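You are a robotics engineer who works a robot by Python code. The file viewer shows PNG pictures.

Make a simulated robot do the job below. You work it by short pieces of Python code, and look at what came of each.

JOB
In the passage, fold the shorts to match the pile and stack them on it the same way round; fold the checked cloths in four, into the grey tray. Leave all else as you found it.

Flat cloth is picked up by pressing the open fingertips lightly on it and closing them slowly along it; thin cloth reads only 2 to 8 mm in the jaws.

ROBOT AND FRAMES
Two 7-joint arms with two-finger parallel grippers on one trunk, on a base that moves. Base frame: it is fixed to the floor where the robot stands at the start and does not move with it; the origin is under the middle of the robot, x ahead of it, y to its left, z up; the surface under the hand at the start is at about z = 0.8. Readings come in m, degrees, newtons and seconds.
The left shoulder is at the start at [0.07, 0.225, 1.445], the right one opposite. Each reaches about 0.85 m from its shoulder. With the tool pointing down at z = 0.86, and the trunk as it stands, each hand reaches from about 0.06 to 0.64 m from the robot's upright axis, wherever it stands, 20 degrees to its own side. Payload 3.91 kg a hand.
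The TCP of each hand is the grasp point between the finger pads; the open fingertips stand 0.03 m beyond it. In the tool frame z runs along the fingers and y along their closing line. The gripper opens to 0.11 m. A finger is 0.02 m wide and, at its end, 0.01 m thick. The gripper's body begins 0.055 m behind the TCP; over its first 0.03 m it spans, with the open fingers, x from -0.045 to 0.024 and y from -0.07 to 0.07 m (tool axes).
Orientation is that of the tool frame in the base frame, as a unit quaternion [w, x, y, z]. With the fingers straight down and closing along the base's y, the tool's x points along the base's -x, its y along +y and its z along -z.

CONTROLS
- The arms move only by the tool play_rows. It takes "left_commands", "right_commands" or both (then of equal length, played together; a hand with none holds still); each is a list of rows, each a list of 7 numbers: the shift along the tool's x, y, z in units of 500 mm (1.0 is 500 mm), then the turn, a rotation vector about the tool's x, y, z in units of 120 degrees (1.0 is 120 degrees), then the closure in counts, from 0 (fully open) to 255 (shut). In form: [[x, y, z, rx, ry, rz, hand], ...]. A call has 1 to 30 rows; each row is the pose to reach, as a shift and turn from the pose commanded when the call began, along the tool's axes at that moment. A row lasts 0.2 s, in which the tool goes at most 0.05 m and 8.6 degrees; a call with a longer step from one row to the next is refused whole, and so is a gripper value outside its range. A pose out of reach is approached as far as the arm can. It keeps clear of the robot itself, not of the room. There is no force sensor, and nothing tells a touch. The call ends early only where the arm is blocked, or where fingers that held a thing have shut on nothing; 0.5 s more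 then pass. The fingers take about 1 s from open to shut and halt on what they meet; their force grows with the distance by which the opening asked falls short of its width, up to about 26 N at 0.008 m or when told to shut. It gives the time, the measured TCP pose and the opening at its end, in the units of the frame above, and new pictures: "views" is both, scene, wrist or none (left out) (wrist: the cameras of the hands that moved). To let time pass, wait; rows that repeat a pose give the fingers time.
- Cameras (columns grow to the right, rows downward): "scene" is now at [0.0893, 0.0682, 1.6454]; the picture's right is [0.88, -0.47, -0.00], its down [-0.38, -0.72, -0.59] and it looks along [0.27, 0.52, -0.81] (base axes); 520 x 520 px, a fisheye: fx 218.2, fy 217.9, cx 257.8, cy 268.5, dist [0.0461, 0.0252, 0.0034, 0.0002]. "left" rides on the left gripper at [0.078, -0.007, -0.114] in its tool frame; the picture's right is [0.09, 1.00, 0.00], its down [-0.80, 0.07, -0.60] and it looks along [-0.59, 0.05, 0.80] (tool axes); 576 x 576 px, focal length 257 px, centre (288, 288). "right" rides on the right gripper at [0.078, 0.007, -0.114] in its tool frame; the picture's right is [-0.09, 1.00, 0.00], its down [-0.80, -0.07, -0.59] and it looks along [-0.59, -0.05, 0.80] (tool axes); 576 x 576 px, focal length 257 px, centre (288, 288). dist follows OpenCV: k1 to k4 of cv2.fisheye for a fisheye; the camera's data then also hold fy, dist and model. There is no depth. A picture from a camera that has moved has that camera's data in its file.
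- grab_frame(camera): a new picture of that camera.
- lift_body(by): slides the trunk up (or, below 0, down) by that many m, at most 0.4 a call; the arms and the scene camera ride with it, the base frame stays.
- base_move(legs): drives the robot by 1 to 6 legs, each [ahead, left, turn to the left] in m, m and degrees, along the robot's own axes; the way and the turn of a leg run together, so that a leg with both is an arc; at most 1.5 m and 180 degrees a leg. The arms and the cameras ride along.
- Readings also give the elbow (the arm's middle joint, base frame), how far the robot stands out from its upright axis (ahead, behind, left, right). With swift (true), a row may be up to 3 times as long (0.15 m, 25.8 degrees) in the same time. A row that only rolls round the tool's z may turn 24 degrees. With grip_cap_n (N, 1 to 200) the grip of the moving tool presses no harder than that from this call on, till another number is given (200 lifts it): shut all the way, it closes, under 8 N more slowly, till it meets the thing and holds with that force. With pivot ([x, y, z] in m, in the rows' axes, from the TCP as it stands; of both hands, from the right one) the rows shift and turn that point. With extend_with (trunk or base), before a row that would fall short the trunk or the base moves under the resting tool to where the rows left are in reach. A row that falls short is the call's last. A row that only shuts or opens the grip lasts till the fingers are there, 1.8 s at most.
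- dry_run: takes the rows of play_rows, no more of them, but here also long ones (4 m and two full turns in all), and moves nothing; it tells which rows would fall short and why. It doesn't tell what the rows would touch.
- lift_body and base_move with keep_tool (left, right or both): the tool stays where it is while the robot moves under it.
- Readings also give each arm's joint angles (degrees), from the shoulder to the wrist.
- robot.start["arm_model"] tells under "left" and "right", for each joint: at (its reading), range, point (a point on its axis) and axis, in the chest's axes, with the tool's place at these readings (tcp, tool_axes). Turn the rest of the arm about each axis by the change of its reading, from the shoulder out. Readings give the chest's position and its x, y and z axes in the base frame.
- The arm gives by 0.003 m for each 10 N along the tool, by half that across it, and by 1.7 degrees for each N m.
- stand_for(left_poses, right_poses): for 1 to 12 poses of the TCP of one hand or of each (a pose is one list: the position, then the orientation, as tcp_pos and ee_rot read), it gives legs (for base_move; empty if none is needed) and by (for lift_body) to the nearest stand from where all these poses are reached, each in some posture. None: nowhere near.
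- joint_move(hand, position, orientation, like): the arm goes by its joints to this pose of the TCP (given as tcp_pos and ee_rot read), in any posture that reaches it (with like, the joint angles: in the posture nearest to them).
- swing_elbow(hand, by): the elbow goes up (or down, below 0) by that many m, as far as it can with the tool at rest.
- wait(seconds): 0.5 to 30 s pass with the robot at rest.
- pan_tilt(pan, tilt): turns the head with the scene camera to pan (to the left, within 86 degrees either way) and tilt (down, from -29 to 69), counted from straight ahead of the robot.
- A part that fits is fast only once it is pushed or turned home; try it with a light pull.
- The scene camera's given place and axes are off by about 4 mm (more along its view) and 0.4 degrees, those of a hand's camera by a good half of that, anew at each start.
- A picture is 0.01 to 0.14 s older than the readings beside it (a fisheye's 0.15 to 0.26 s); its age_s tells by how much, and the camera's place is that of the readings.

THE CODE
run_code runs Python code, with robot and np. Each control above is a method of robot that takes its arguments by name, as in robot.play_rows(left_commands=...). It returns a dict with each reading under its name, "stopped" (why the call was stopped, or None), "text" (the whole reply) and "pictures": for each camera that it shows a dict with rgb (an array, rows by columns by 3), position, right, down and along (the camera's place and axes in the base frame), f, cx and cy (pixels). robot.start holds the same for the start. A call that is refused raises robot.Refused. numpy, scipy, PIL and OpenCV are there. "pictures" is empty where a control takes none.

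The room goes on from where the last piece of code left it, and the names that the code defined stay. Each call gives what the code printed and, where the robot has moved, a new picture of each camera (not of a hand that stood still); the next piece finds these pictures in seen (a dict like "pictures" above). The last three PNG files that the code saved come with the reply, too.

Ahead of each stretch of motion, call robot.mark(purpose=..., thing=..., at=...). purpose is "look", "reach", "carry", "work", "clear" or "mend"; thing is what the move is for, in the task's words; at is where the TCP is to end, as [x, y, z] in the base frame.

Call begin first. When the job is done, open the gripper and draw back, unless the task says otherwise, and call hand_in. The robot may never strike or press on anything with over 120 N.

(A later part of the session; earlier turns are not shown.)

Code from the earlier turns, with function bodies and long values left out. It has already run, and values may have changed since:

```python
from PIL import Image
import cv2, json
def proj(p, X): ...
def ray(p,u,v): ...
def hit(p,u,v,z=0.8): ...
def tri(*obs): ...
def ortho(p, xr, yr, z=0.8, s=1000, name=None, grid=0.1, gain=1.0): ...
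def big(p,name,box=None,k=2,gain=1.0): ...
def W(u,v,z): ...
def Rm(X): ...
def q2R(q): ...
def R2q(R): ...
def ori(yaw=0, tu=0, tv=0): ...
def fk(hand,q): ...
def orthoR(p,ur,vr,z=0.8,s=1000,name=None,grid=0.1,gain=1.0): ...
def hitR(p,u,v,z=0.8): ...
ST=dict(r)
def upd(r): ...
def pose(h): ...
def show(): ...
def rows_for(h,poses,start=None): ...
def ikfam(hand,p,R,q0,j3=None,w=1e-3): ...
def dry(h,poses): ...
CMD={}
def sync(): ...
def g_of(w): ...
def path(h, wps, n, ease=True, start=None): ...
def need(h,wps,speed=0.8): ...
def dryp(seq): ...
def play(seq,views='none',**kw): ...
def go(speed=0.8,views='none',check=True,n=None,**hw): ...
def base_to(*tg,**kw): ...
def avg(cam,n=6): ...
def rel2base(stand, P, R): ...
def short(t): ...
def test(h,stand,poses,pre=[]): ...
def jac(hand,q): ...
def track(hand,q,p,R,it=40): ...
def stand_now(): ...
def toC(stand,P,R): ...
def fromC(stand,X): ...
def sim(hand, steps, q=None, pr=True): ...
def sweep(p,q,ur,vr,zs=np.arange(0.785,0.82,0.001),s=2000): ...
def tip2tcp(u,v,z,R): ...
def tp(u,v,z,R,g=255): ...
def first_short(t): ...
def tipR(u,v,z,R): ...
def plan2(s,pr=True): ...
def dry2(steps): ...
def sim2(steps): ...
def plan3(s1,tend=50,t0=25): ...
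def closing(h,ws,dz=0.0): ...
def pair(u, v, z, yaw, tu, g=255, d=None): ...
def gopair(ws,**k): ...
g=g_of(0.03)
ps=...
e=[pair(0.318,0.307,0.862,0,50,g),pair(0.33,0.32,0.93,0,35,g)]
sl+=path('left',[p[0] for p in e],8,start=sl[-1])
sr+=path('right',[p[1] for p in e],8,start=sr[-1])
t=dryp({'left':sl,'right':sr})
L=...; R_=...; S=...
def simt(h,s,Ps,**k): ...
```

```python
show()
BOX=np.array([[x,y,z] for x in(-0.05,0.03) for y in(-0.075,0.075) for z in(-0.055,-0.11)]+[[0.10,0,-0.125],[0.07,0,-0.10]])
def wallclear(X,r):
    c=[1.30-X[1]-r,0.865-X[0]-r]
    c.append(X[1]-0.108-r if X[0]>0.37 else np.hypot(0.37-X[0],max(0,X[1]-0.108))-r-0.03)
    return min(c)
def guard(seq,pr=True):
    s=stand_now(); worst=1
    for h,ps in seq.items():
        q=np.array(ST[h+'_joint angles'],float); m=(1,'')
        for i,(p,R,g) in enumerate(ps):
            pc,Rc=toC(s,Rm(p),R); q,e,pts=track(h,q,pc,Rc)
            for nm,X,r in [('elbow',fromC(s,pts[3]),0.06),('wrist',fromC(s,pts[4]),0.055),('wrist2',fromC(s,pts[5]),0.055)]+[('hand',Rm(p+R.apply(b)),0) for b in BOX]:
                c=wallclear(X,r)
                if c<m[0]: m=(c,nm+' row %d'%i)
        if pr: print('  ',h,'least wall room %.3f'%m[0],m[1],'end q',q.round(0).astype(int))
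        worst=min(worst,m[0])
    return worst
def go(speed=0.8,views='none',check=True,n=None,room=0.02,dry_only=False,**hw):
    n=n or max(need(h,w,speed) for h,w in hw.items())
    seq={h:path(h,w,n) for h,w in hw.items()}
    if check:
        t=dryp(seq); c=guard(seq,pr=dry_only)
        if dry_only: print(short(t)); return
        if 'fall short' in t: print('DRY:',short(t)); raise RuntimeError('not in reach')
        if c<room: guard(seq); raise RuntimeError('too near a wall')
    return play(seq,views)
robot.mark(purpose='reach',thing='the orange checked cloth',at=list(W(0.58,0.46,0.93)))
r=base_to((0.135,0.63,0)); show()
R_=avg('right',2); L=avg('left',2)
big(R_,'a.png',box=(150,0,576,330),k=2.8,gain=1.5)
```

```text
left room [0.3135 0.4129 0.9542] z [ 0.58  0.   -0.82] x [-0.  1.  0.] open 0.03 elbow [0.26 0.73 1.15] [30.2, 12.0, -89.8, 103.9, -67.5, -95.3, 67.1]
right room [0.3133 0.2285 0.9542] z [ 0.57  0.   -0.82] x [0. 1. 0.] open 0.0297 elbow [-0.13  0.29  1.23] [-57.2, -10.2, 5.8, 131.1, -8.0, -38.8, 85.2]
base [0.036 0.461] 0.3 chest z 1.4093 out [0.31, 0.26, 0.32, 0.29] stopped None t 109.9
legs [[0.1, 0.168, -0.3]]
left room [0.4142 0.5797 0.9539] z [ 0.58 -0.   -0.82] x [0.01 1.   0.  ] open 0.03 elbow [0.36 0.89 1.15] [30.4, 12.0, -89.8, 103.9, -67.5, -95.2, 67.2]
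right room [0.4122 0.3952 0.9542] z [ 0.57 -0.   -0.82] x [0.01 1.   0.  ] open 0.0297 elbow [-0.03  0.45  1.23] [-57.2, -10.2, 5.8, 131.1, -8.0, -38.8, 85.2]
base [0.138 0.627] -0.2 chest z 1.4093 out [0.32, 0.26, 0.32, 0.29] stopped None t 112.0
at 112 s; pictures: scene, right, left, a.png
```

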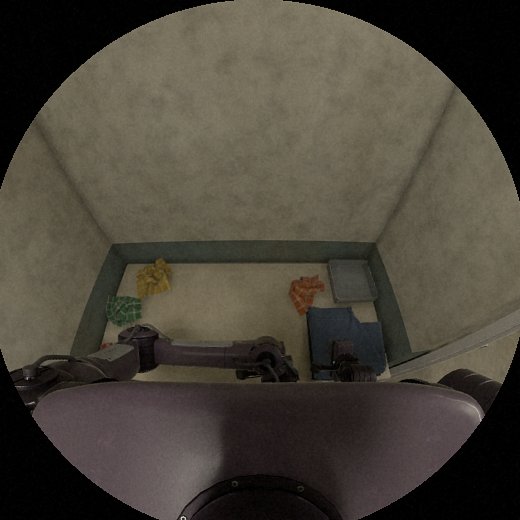

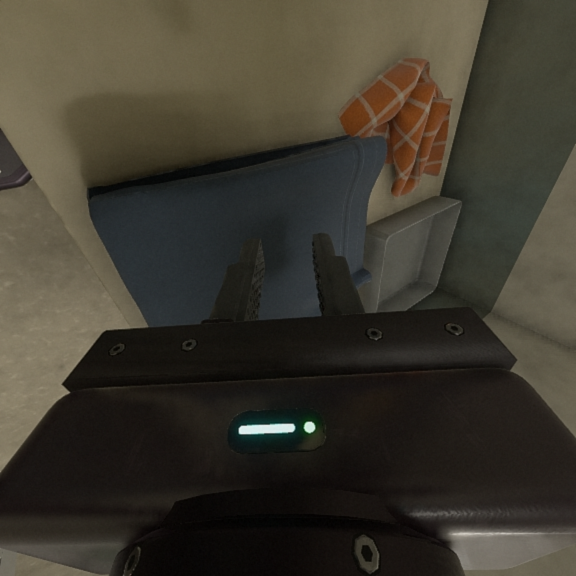

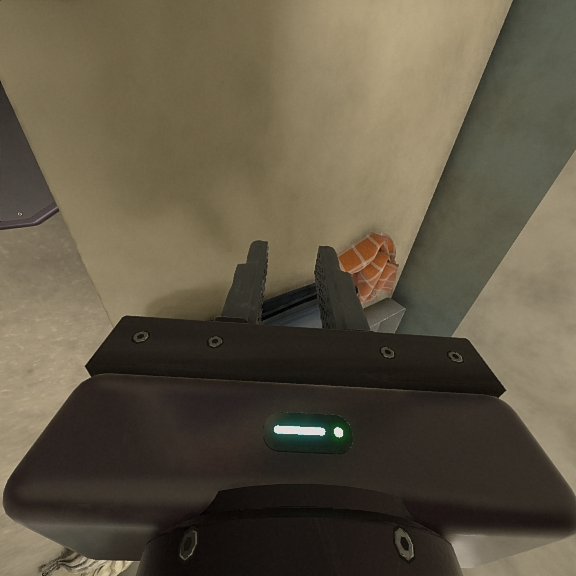

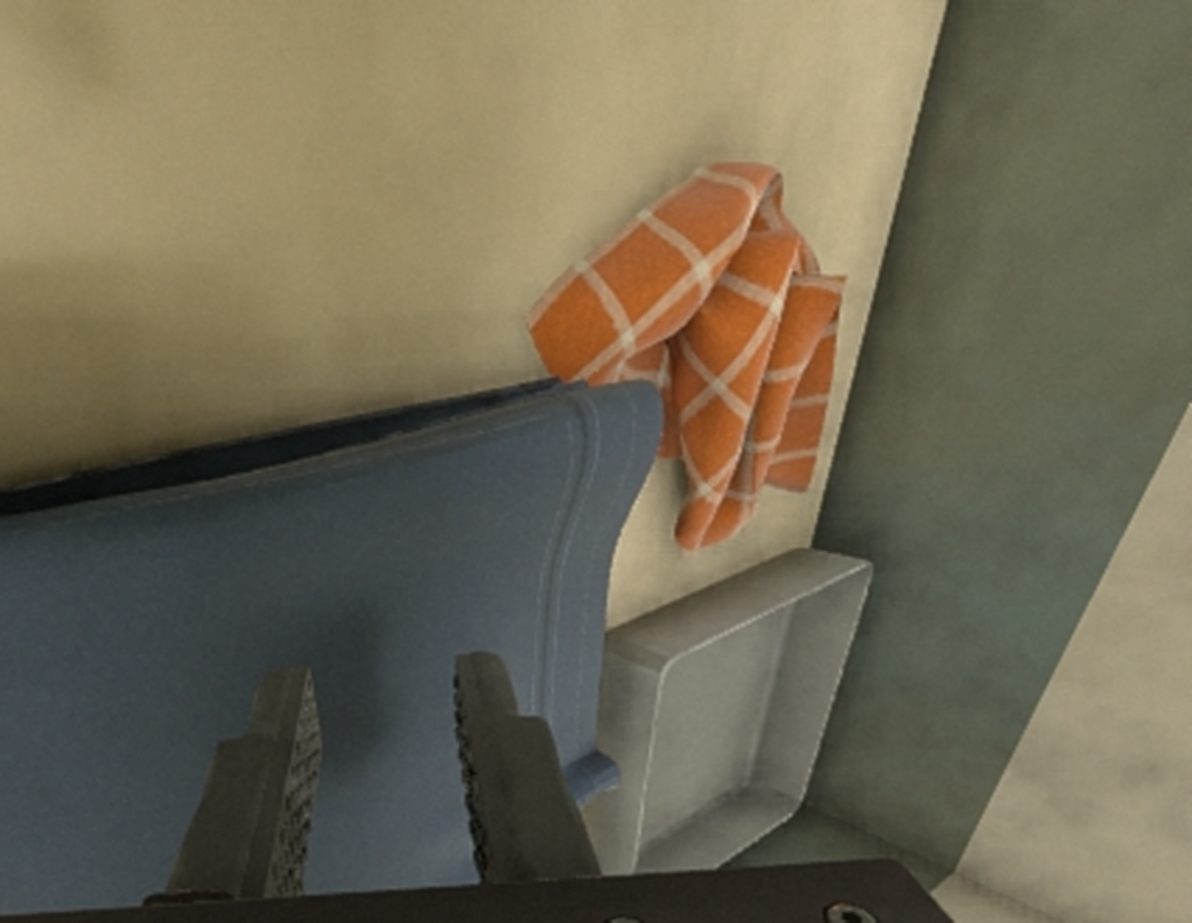

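```python
g=g_of(0.034)
kw=dict(right=[tp(0.50,0.43,0.94,ori(-10,15),g),tp(0.60,0.46,0.90,ori(71,0),g)],left=[tp(0.45,0.70,0.94,ori(-90,20),g),tp(0.50,0.86,0.97,ori(-90,10),g)])
go(dry_only=True,**kw)
```

```text
right least wall room 0.178 hand row 29 end q [ 10  -6   7  83 -68 -97 -10]
   left least wall room 0.260 elbow row 11 end q [-12 -22  27 123 -68 -98 -56]
every row is in reach
at 112 s; pictures: scene
```

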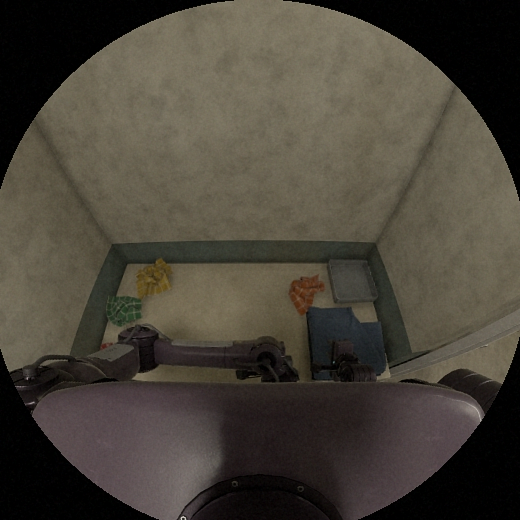

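```python
go(speed=1.0,**kw); show()
R1=avg('right',2)
big(R1,'a.png',box=(100,0,520,330),k=2.8,gain=1.4)
orthoR(R1,(0.52,0.85),(0.25,0.6),z=0.802,name='b.png',gain=1.4,grid=0.025,s=3000)
```

```text
left room [0.4936 0.8597 1.0001] z [ 0.18 -0.   -0.98] x [ 0.  1. -0.] open 0.033 elbow [0.11 0.83 1.13] [-23.9, -5.7, 7.0, 127.2, -15.1, -92.6, -83.8]
right room [0.5995 0.4597 0.9305] z [-0.  0. -1.] x [-0.33 -0.95  0.  ] open 0.0327 elbow [0.25 0.42 1.11] [5.6, -3.8, 2.0, 88.8, -42.5, -95.8, -30.5]
base [0.137 0.627] -0.2 chest z 1.4088 out [0.52, 0.26, 0.34, 0.28] stopped None t 119.2
at 119 s; pictures: scene, right, left, a.png, b.png
```

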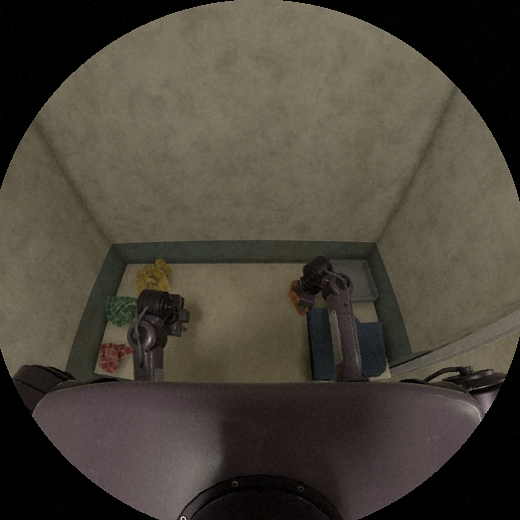

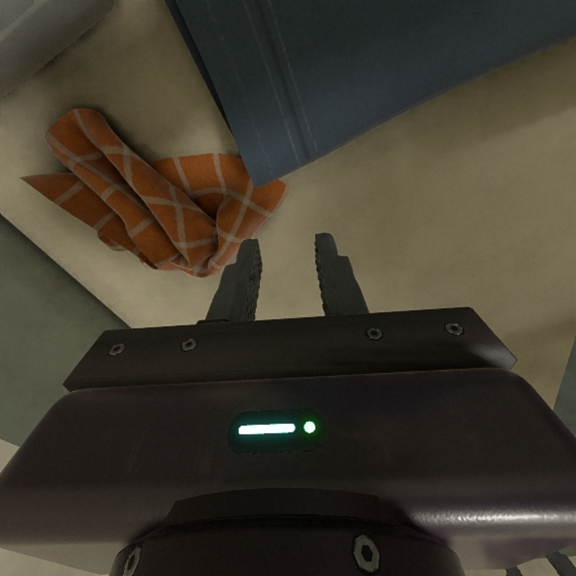

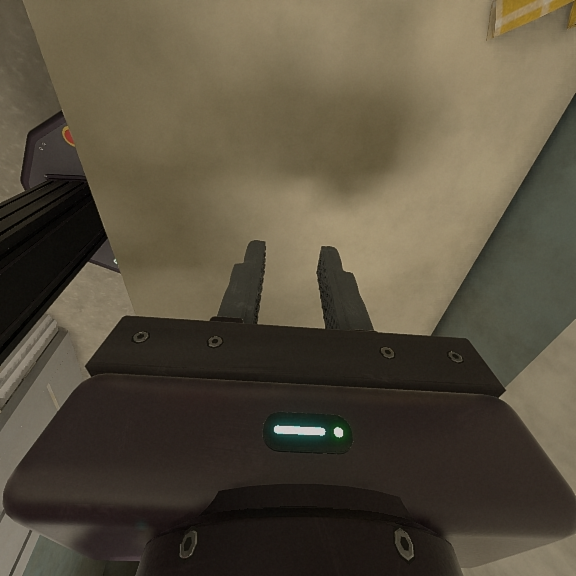

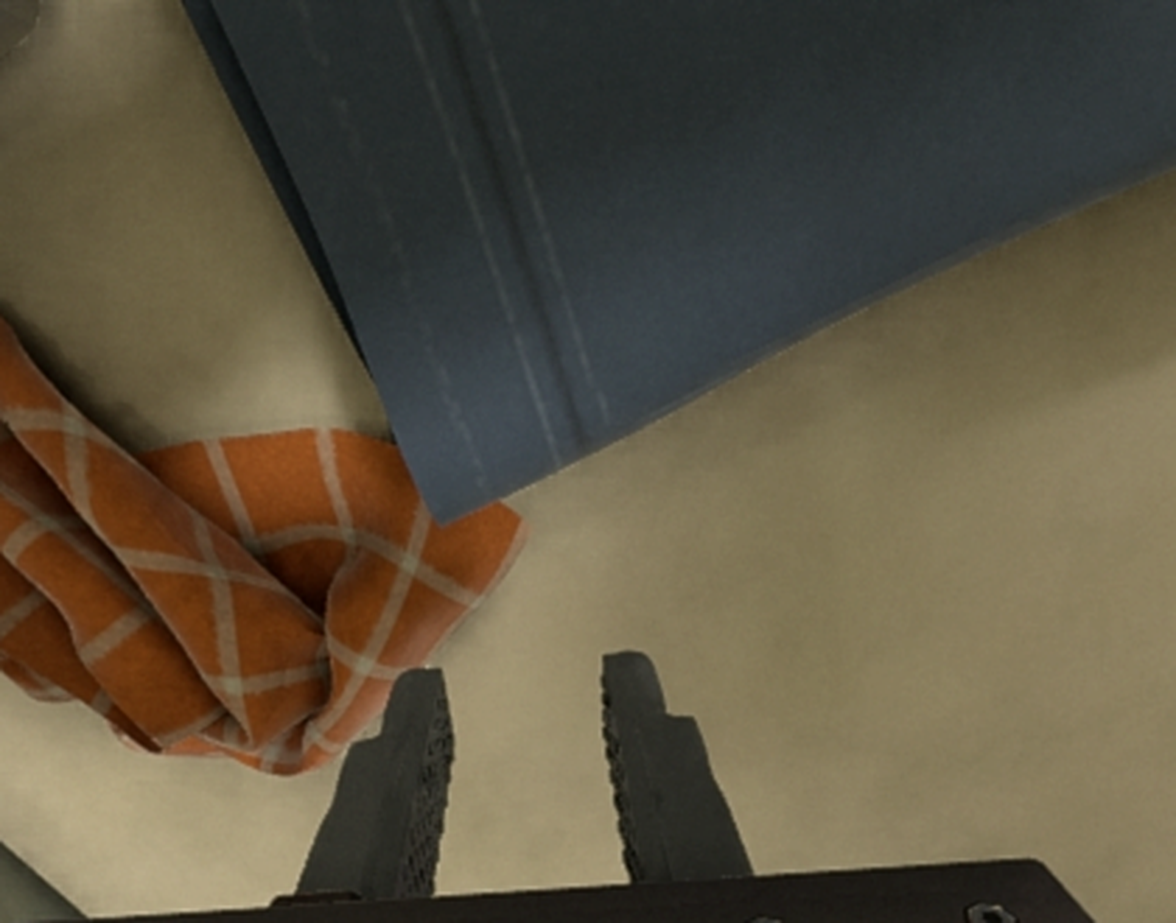

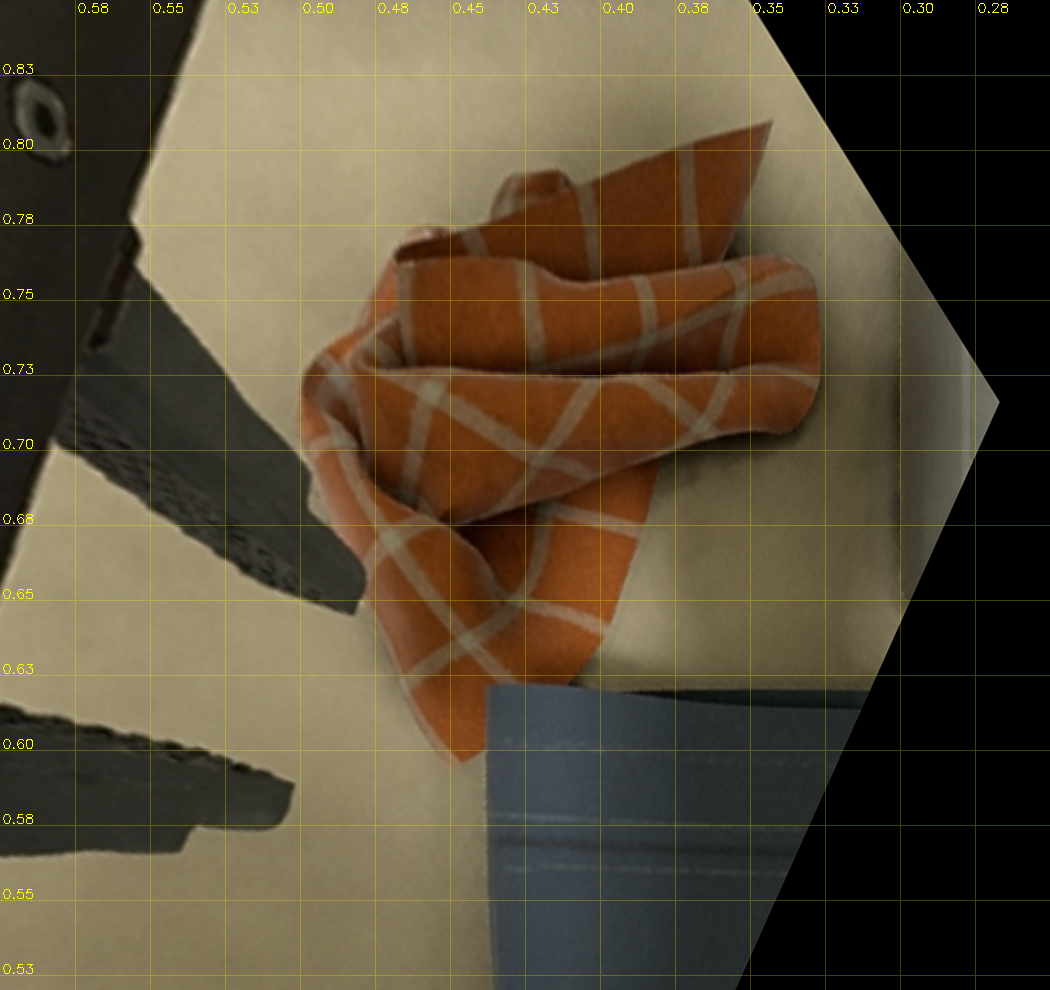

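```python
def triR(*o):
    X,e=tri(*o); return Rm(X).round(4),[x.tolist() for x in e]
print('near corner',triR((R_,150+528/2.8,316/2.8),(R1,100+528/2.8,522/2.8)))
print('far corner',triR((R_,150+806/2.8,490/2.8),(R1,21,178)))
print('stripe on far edge 1',triR((R_,150+817/2.8,452/2.8),(R1,49,196)))
big(R1,'a.png',box=(0,90,300,300),k=4,gain=2)
big(R_,'b.png',box=(325,45,475,205),k=7,gain=1.8)
```

```text
near corner (array([0.5955, 0.4519, 0.799 ]), [[-1.1, 2.8], [0.2, 3.2]])
far corner (array([0.7856, 0.3507, 0.8269]), [[-0.9, 1.7], [1.9, 3.4]])
stripe on far edge 1 (array([0.7724, 0.3719, 0.834 ]), [[-1.8, 3.0], [2.5, 5.5]])
at 119 s; pictures: a.png, b.png
```

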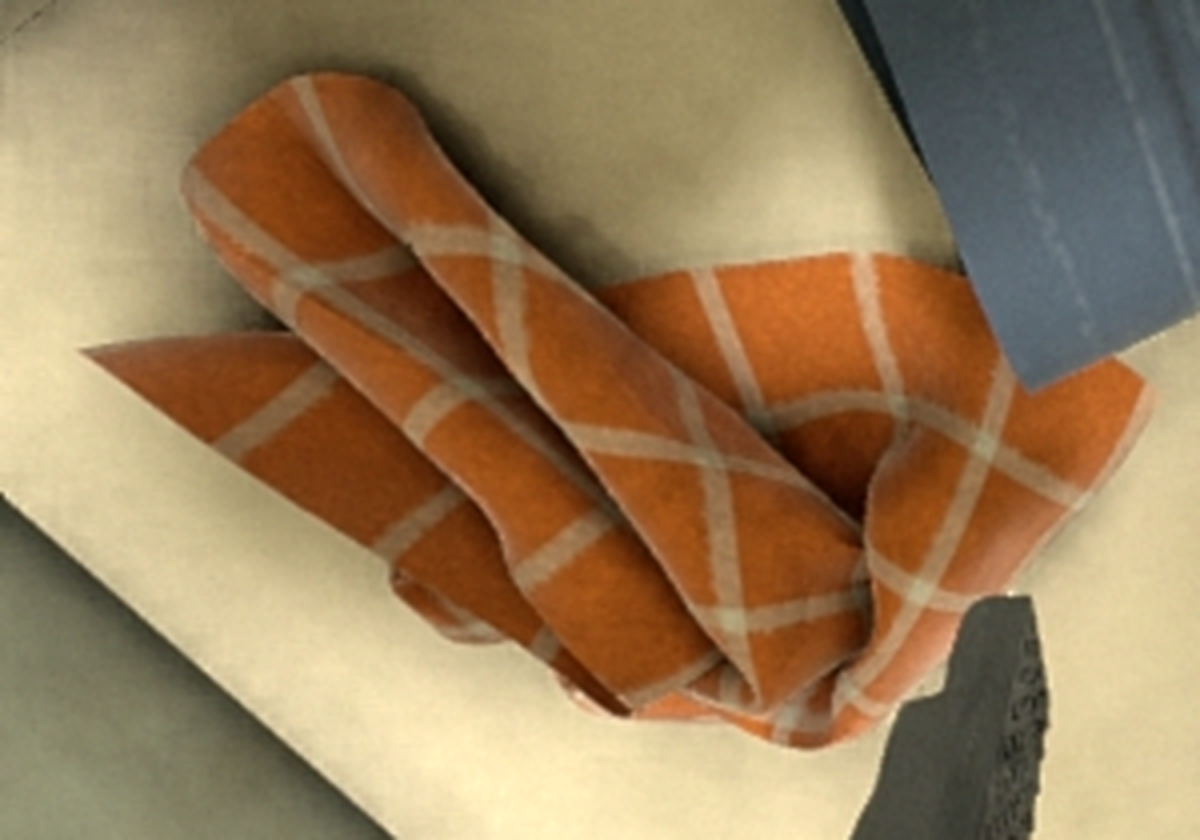

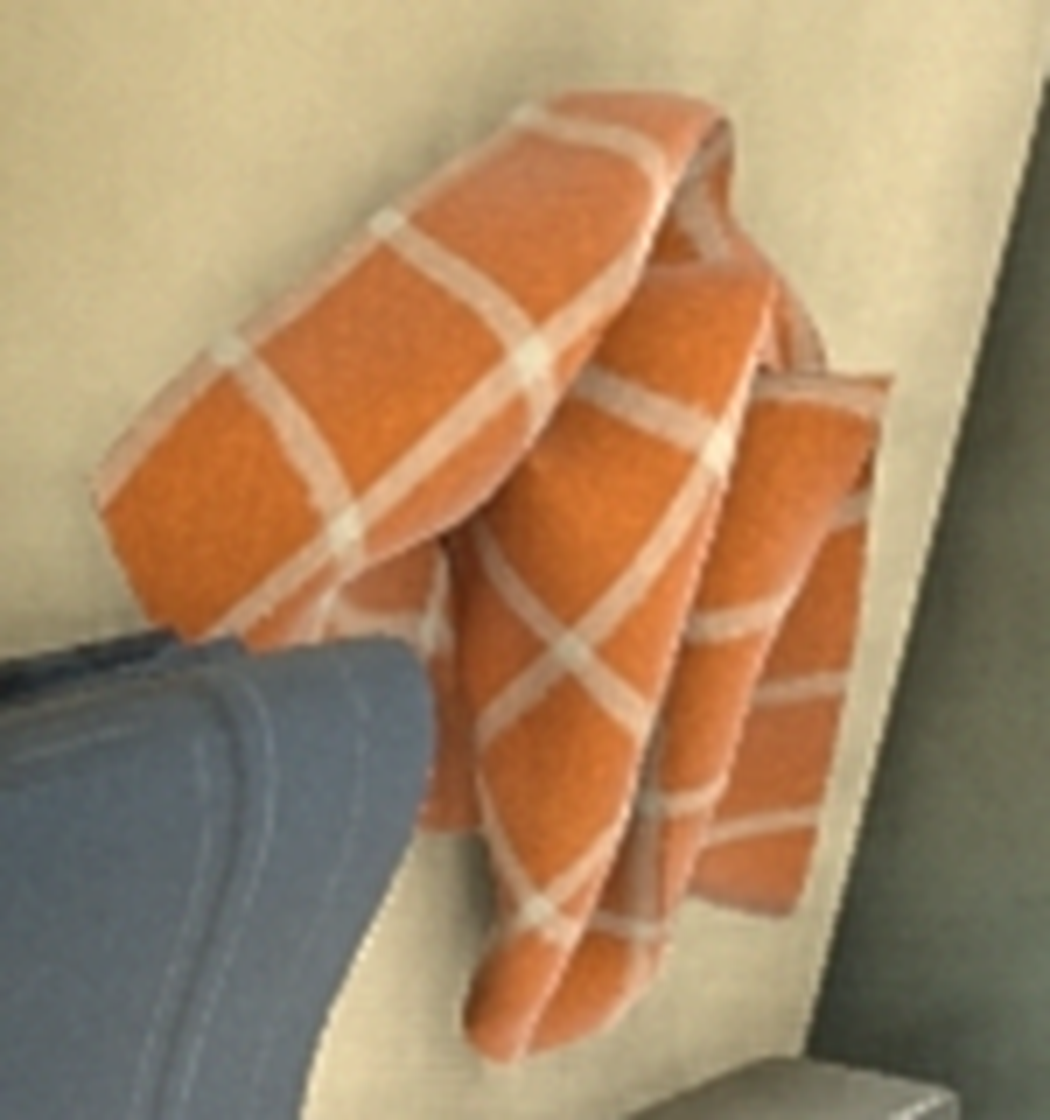

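```python
g=g_of(0.032); RA=ori(85)
robot.mark(purpose='reach',thing='the orange checked cloth: a corner',at=list(W(0.618,0.453,0.83)))
go(right=[tp(0.617,0.455,0.86,RA,g),tp(0.617,0.454,0.822,RA,g)],speed=0.6); show()
R2=avg('right',2)
def overlay(p,h,name,z=0.801,box=(140,130,440,340),k=4,gain=1.8,P=None,w=None):
    P0_,R0=P or pose(h); w=w or ST[h+'_opening']
    a=cv2.resize(np.clip(p['rgb'].astype(float)*gain,0,255).astype(np.uint8)[box[1]:box[3],box[0]:box[2]],None,fx=k,fy=k,interpolation=cv2.INTER_CUBIC)
    for sg in(-1,1):
        X=np.array([P0_+R0.apply([x,sg*(w/2+y),0.03]) for x,y in((-.01,0),(.01,0),(.01,.01),(-.01,.01))]); 
        for zz,c in((None,(0,255,255)),(z,(0,255,0))):
            Y=X.copy()
            if zz: Y[:,2]=zz
            uv=((proj(p,Y)+0.5-box[:2])*k).astype(np.int32); cv2.polylines(a,[uv],True,c,1)
    Image.fromarray(a).save(name)
overlay(R2,'right','a.png')
```

```text
left room [0.4945 0.8595 0.9998] z [ 0.17 -0.   -0.99] x [ 0.  1. -0.] open 0.033 elbow [0.11 0.83 1.13] [-23.4, -5.7, 7.0, 126.8, -15.1, -93.2, -83.8]
right room [0.6176 0.4535 0.8522] z [-0.  0. -1.] x [-0.09 -1.   -0.  ] open 0.0327 elbow [0.29 0.37 1.12] [12.4, 6.0, -8.9, 69.8, -41.6, -78.4, -37.0]
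base [0.137 0.627] -0.2 chest z 1.4088 out [0.54, 0.26, 0.34, 0.31] stopped None t 120.7
at 121 s; pictures: scene, right, a.png
```

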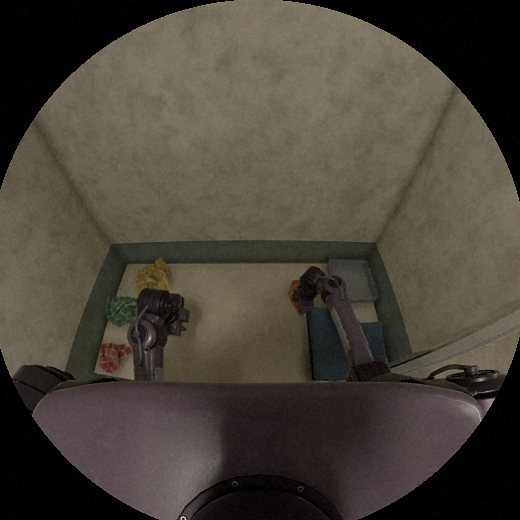

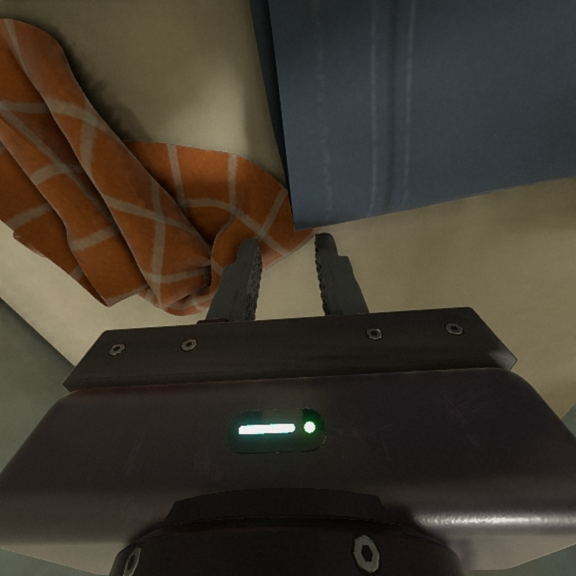

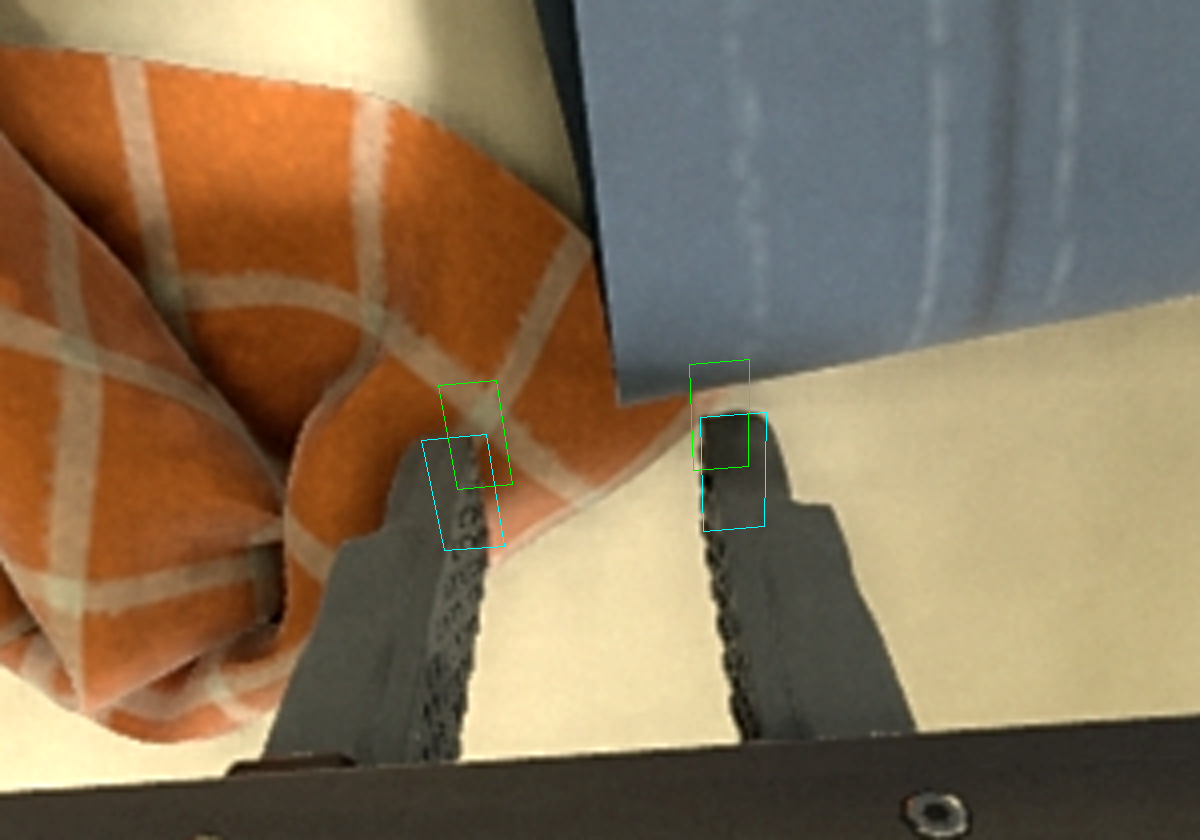

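```python
go(right=[tp(0.620,0.451,0.7975,RA,g)],n=4); show()
robot.mark(purpose='work',thing='the orange checked cloth: pinch the corner',at=list(CMD['right'][0]))
r=play({'right':closing('right',[0.025,0.018,0.012,0])},views='wrist'); show()
overlay(r['pictures']['right'],'right','a.png')
```

```text
left room [0.4943 0.8599 0.9997] z [ 0.17 -0.   -0.99] x [ 0.  1. -0.] open 0.033 elbow [0.11 0.83 1.13] [-23.2, -5.7, 7.0, 126.7, -15.0, -93.3, -83.8]
right room [0.6211 0.4511 0.8311] z [ 0. -0. -1.] x [-0.09 -1.    0.  ] open 0.0316 elbow [0.3  0.37 1.12] [14.4, 7.6, -12.3, 64.4, -38.5, -73.4, -37.9]
base [0.137 0.627] -0.2 chest z 1.4088 out [0.54, 0.26, 0.34, 0.32] stopped None t 122.4
left room [0.4941 0.8599 0.9999] z [ 0.17 -0.   -0.99] x [ 0.  1. -0.] open 0.033 elbow [0.11 0.83 1.13] [-23.2, -5.7, 7.0, 126.7, -15.0, -93.3, -83.8]
right room [0.6212 0.4511 0.8311] z [ 0.  0. -1.] x [-0.08 -1.   -0.  ] open 0.0025 elbow [0.3  0.37 1.12] [14.3, 7.7, -12.4, 64.6, -38.4, -73.1, -37.9]
base [0.137 0.627] -0.2 chest z 1.4088 out [0.54, 0.26, 0.34, 0.32] stopped None t 129.0
at 129 s; pictures: scene, right, a.png
```

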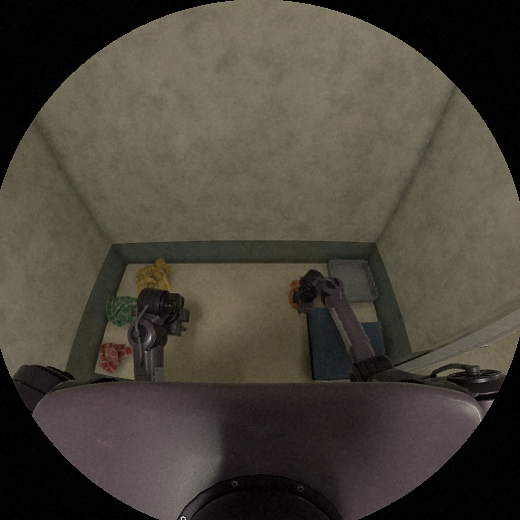

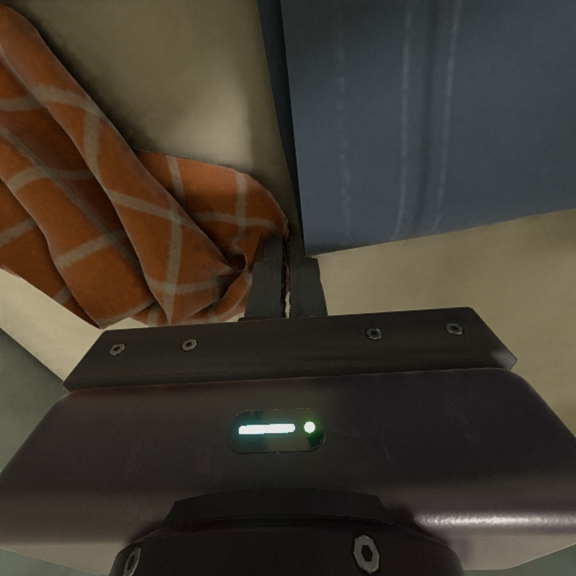

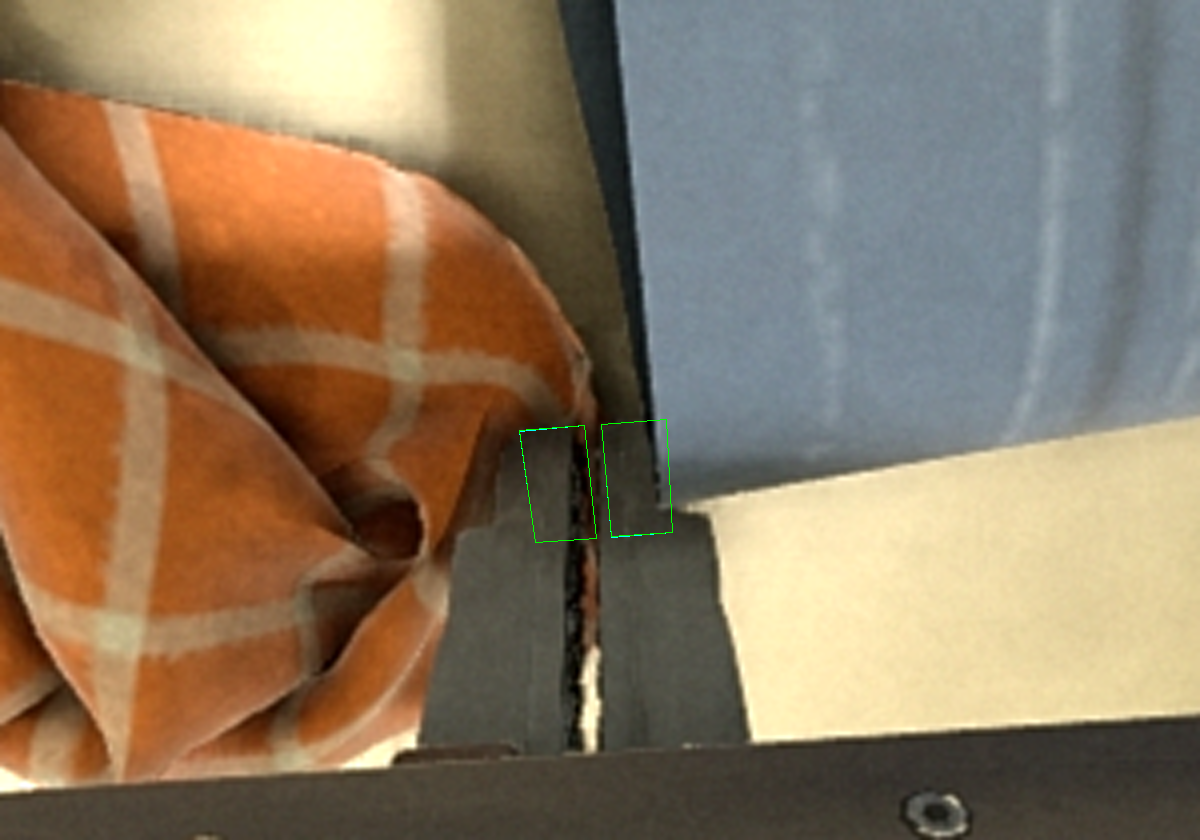

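```python
robot.mark(purpose='work',thing='the orange checked cloth: lift it by the corner to shake out the folds',at=list(W(0.64,0.66,1.24)))
kw=dict(right=[tp(0.622,0.47,0.83,RA),tp(0.63,0.56,0.97,ori(90,15)),tp(0.66,0.66,1.21,ori(90,50))])
go(dry_only=True,**kw)
go(speed=0.7,**kw); show()
S=avg('scene',3); big(S,'a.png',box=(170,170,370,370),k=5,gain=2)
```

```text
right least wall room 0.165 hand row 0 end q [  35    6  -47  114  -38 -101   -6]
every row is in reach
left room [0.4944 0.8601 0.9996] z [ 0.17 -0.   -0.99] x [ 0.  1. -0.] open 0.033 elbow [0.11 0.83 1.13] [-23.4, -5.6, 7.0, 126.7, -15.1, -93.0, -83.7]
right room [0.6361 0.6598 1.2296] z [ 0.76  0.   -0.65] x [ 0. -1. -0.] open 0.0023 elbow [0.41 0.35 1.19] [41.4, 14.1, -60.1, 116.3, -2.4, -99.5, -26.9]
base [0.137 0.627] -0.2 chest z 1.4099 out [0.53, 0.26, 0.34, 0.35] stopped None t 133.5
at 134 s; pictures: scene, right, a.png
```

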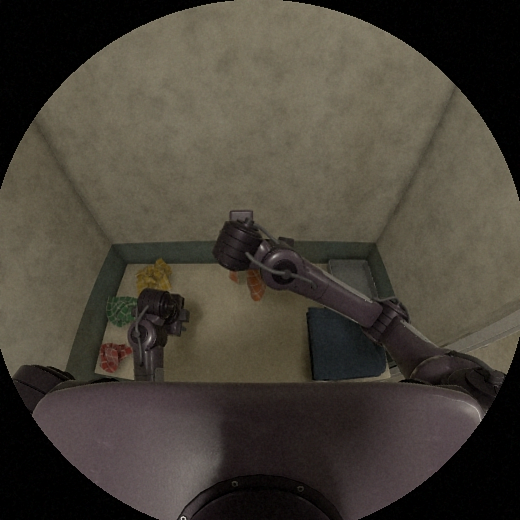

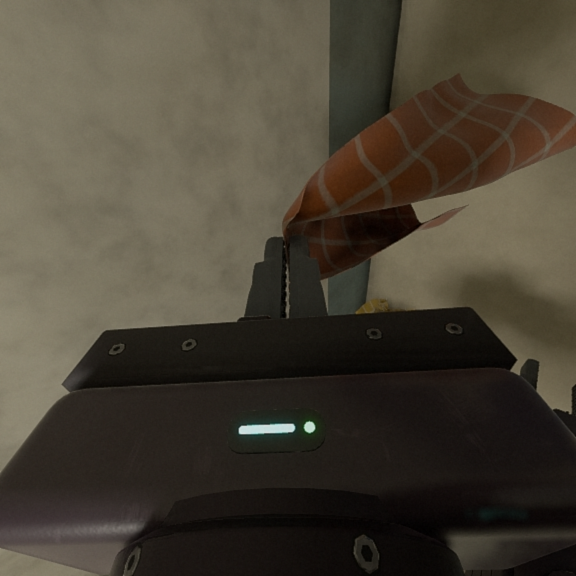

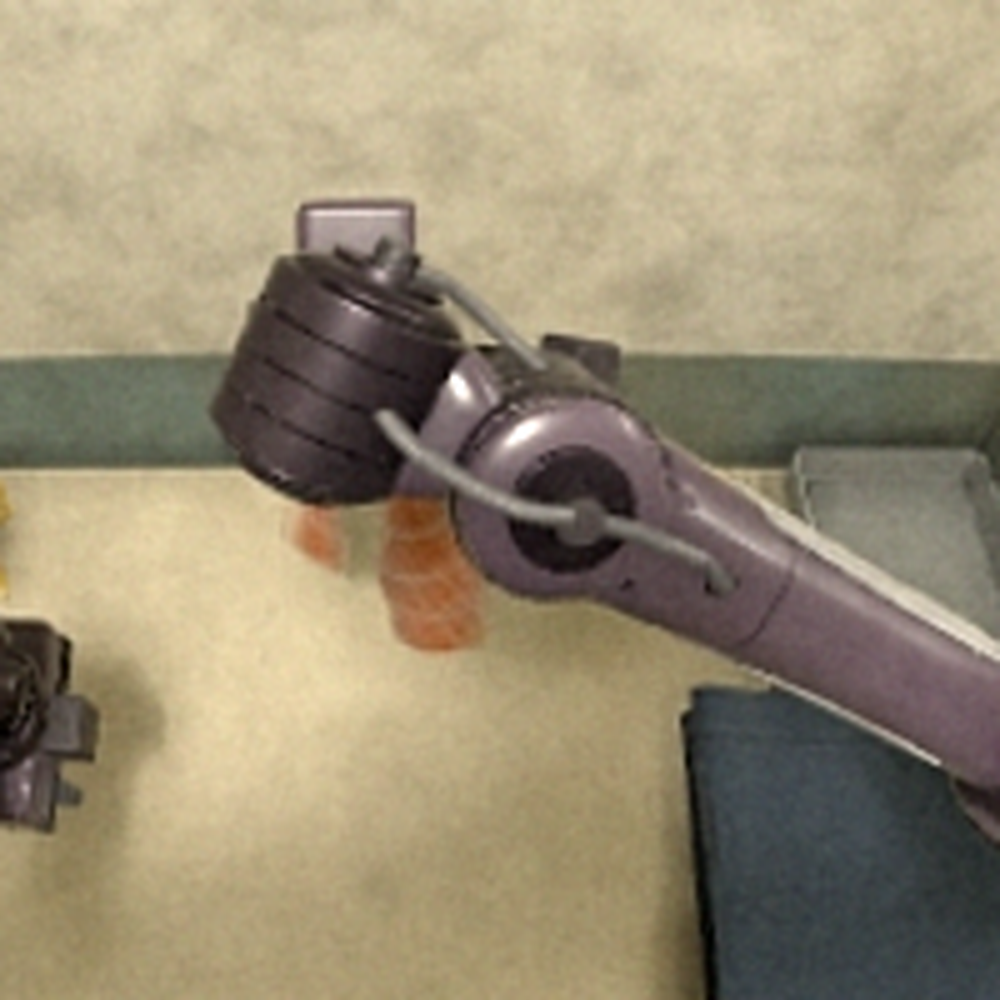

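```python
Ra=robot.grab_frame(camera='right')['pictures']['right']; La=robot.grab_frame(camera='left')['pictures']['left']; Sa=robot.grab_frame(camera='scene')['pictures']['scene']
big(Ra,'a.png',box=(260,40,576,320),k=3.5,gain=2)
big(La,'b.png',box=(150,100,576,400),k=2.6,gain=1.5)
print(Rm(Ra['position']),Rm(La['position']))
```

```text
[0.54533618 0.58241001 1.2979    ] [0.4689156 0.9381478 1.1103   ]
at 138 s; pictures: a.png, b.png
```

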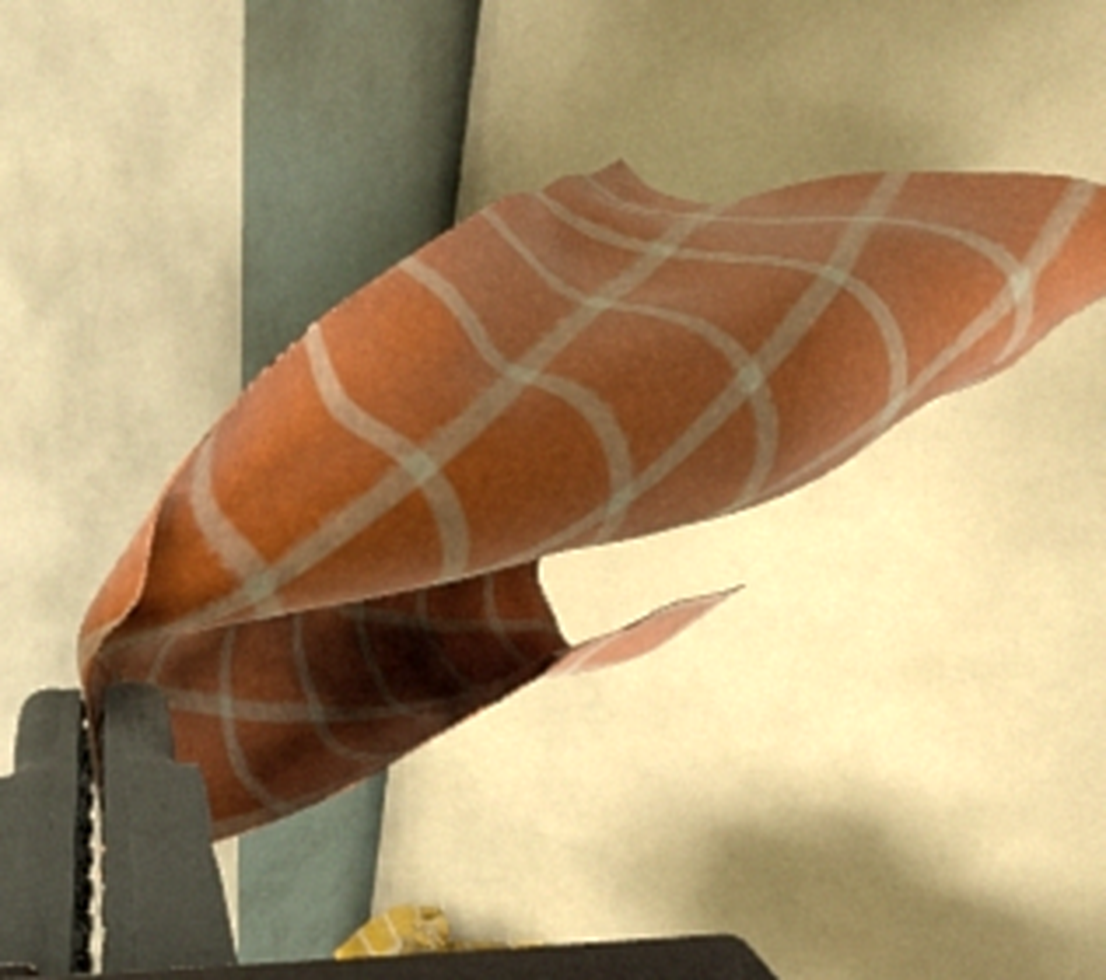

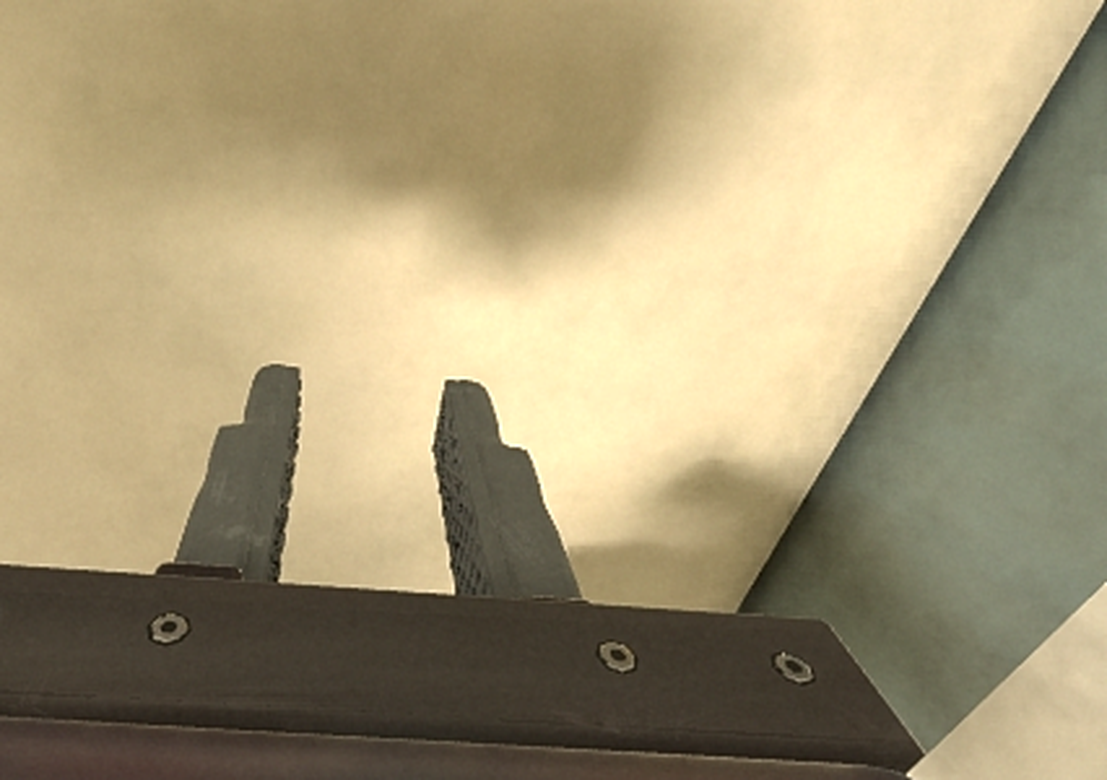

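```python
robot.mark(purpose='work',thing='the orange checked cloth: draw it out on the table',at=list(W(0.41,0.53,0.85)))
kw=dict(right=[tp(0.71,0.76,1.14,ori(105,40,15)),tp(0.57,0.66,0.98,ori(115,30,20)),tp(0.42,0.54,0.835,ori(125,22,22))],
        left=[tp(0.47,0.95,0.98,ori(-90,10),g_of(.033)),tp(0.47,0.95,0.98,ori(-90,10),g_of(.033))])
n=22
seq={'right':path('right',kw['right'],n),'left':path('left',kw['left'][:1],5)+[kw['left'][0]]*(n-5)}
t=dryp(seq); print(short(t)); c=guard(seq)
if 'short' not in t and c>0.02:
    play(seq); show()
    S=avg('scene',5); orthoR(S,(0.3,0.9),(0.35,1.05),name='a.png',gain=2,grid=0.05,s=1500)
```

```text
every row is in reach
   right least wall room 0.121 elbow row 17 end q [-13  47 -54 111  -3 -35 -54]
   left least wall room 0.250 hand row 4 end q [ -18  -20   31  129  -16  -96 -110]
left room [0.464  0.9493 1.01  ] z [ 0.17  0.   -0.99] x [0. 1. 0.] open 0.033 elbow [0.11 0.81 1.13] [-23.1, -8.9, 16.9, 129.1, 20.6, -95.5, -129.3]
right room [0.4091 0.5287 0.8614] z [ 0.37  0.37 -0.85] x [ 0.59 -0.8  -0.09] open 0.0023 elbow [0.17 0.19 1.2 ] [-11.7, 47.9, -54.9, 110.6, -2.0, -34.3, -53.4]
base [0.137 0.627] -0.2 chest z 1.4096 out [0.37, 0.26, 0.43, 0.52] stopped None t 144.7
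at 145 s; pictures: scene, right, left, a.png
```

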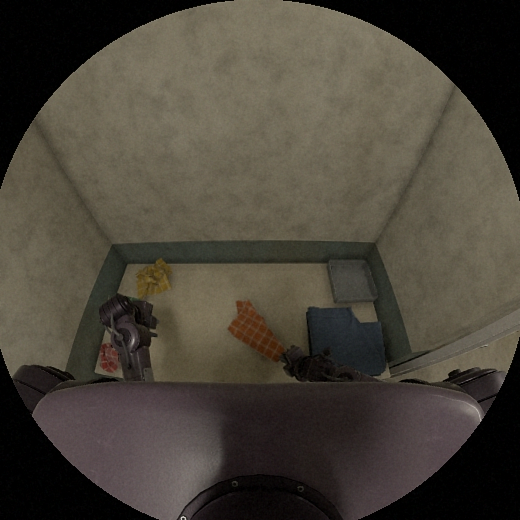

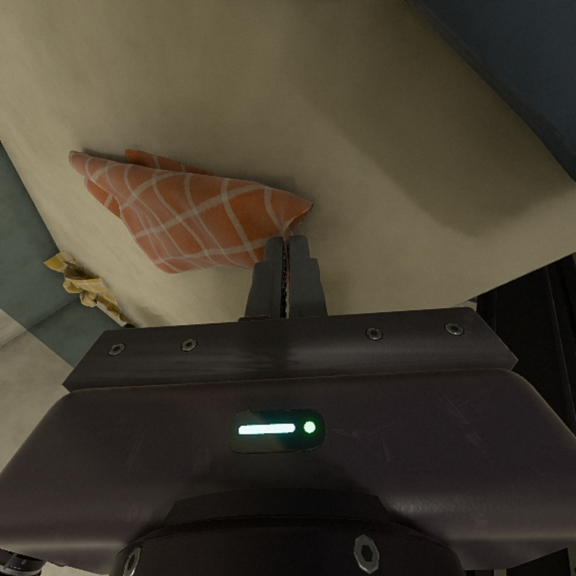

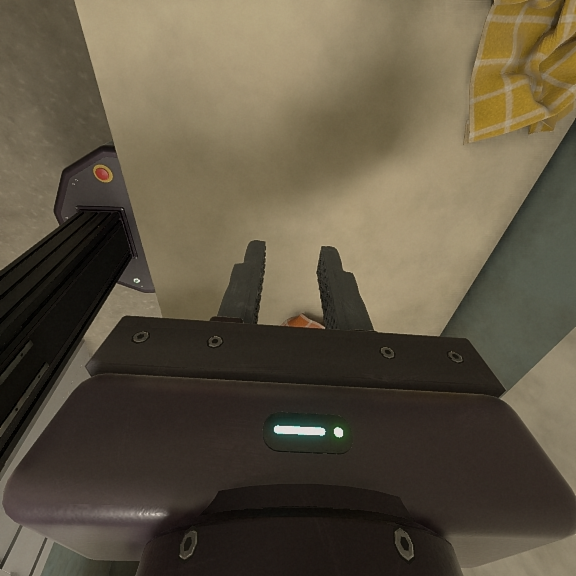

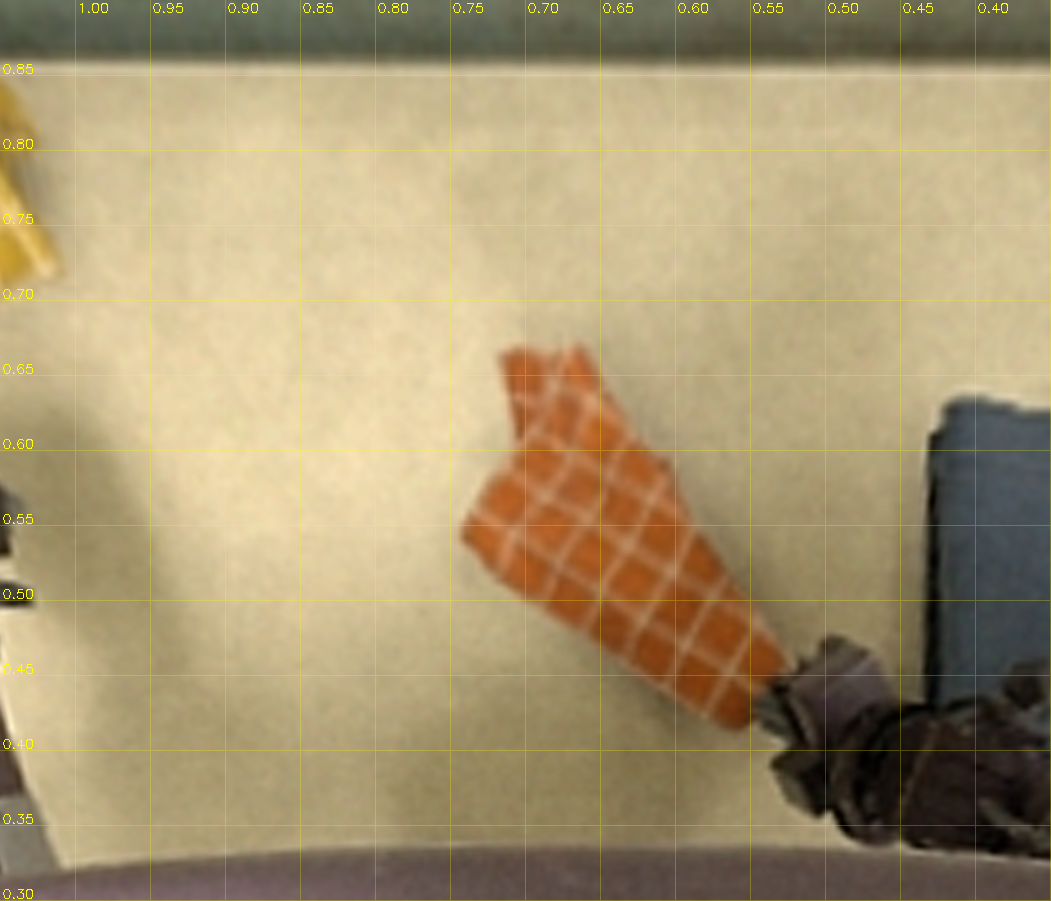

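```python
g=g_of(0.033)
robot.mark(purpose='reach',thing='the orange checked cloth: the neighbouring corner',at=list(W(0.548,0.722,0.83)))
kw=dict(left=[tp(0.53,0.80,0.93,ori(-20,4),g),tp(0.545,0.73,0.88,ori(10),g)])
go(dry_only=True,**kw); go(speed=1.0,**kw); show()
L1=avg('left',2)
overlay(L1,'left','a.png',box=(100,60,460,340),k=3.3,gain=1.5)
orthoR(L1,(0.42,0.7),(0.55,0.85),z=0.802,name='b.png',gain=1.4,grid=0.025,s=3300)
```

```text
left least wall room 0.258 hand row 17 end q [  2   2 -32  91  58 -93 -16]
left hand would fall short: row 14, 15, 16, 17, 18 (row 14: the arm would meet the robot's body; short by 0.019 m and 7.0 degrees; another posture of the arm reaches the last pose)
DRY: left hand would fall short: row 11, 12, 13, 14, 15 (row 11: the arm would meet the robot's body; short by 0.007 m and 2.0 degrees; another posture of the arm reaches the last pose)
Traceback (most recent call last):
  File "code56", line 5, in <module>
    go(dry_only=True,**kw); go(speed=1.0,**kw); show()
                            ~~^^^^^^^^^^^^^^^^
  File "code47", line 26, in go
    if 'fall short' in t: print('DRY:',short(t)); raise RuntimeError('not in reach')
                                                  ^^^^^^^^^^^^^^^^^^^^^^^^^^^^^^^^^^
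RuntimeError: not in reach
at 145 s; pictures: scene
```

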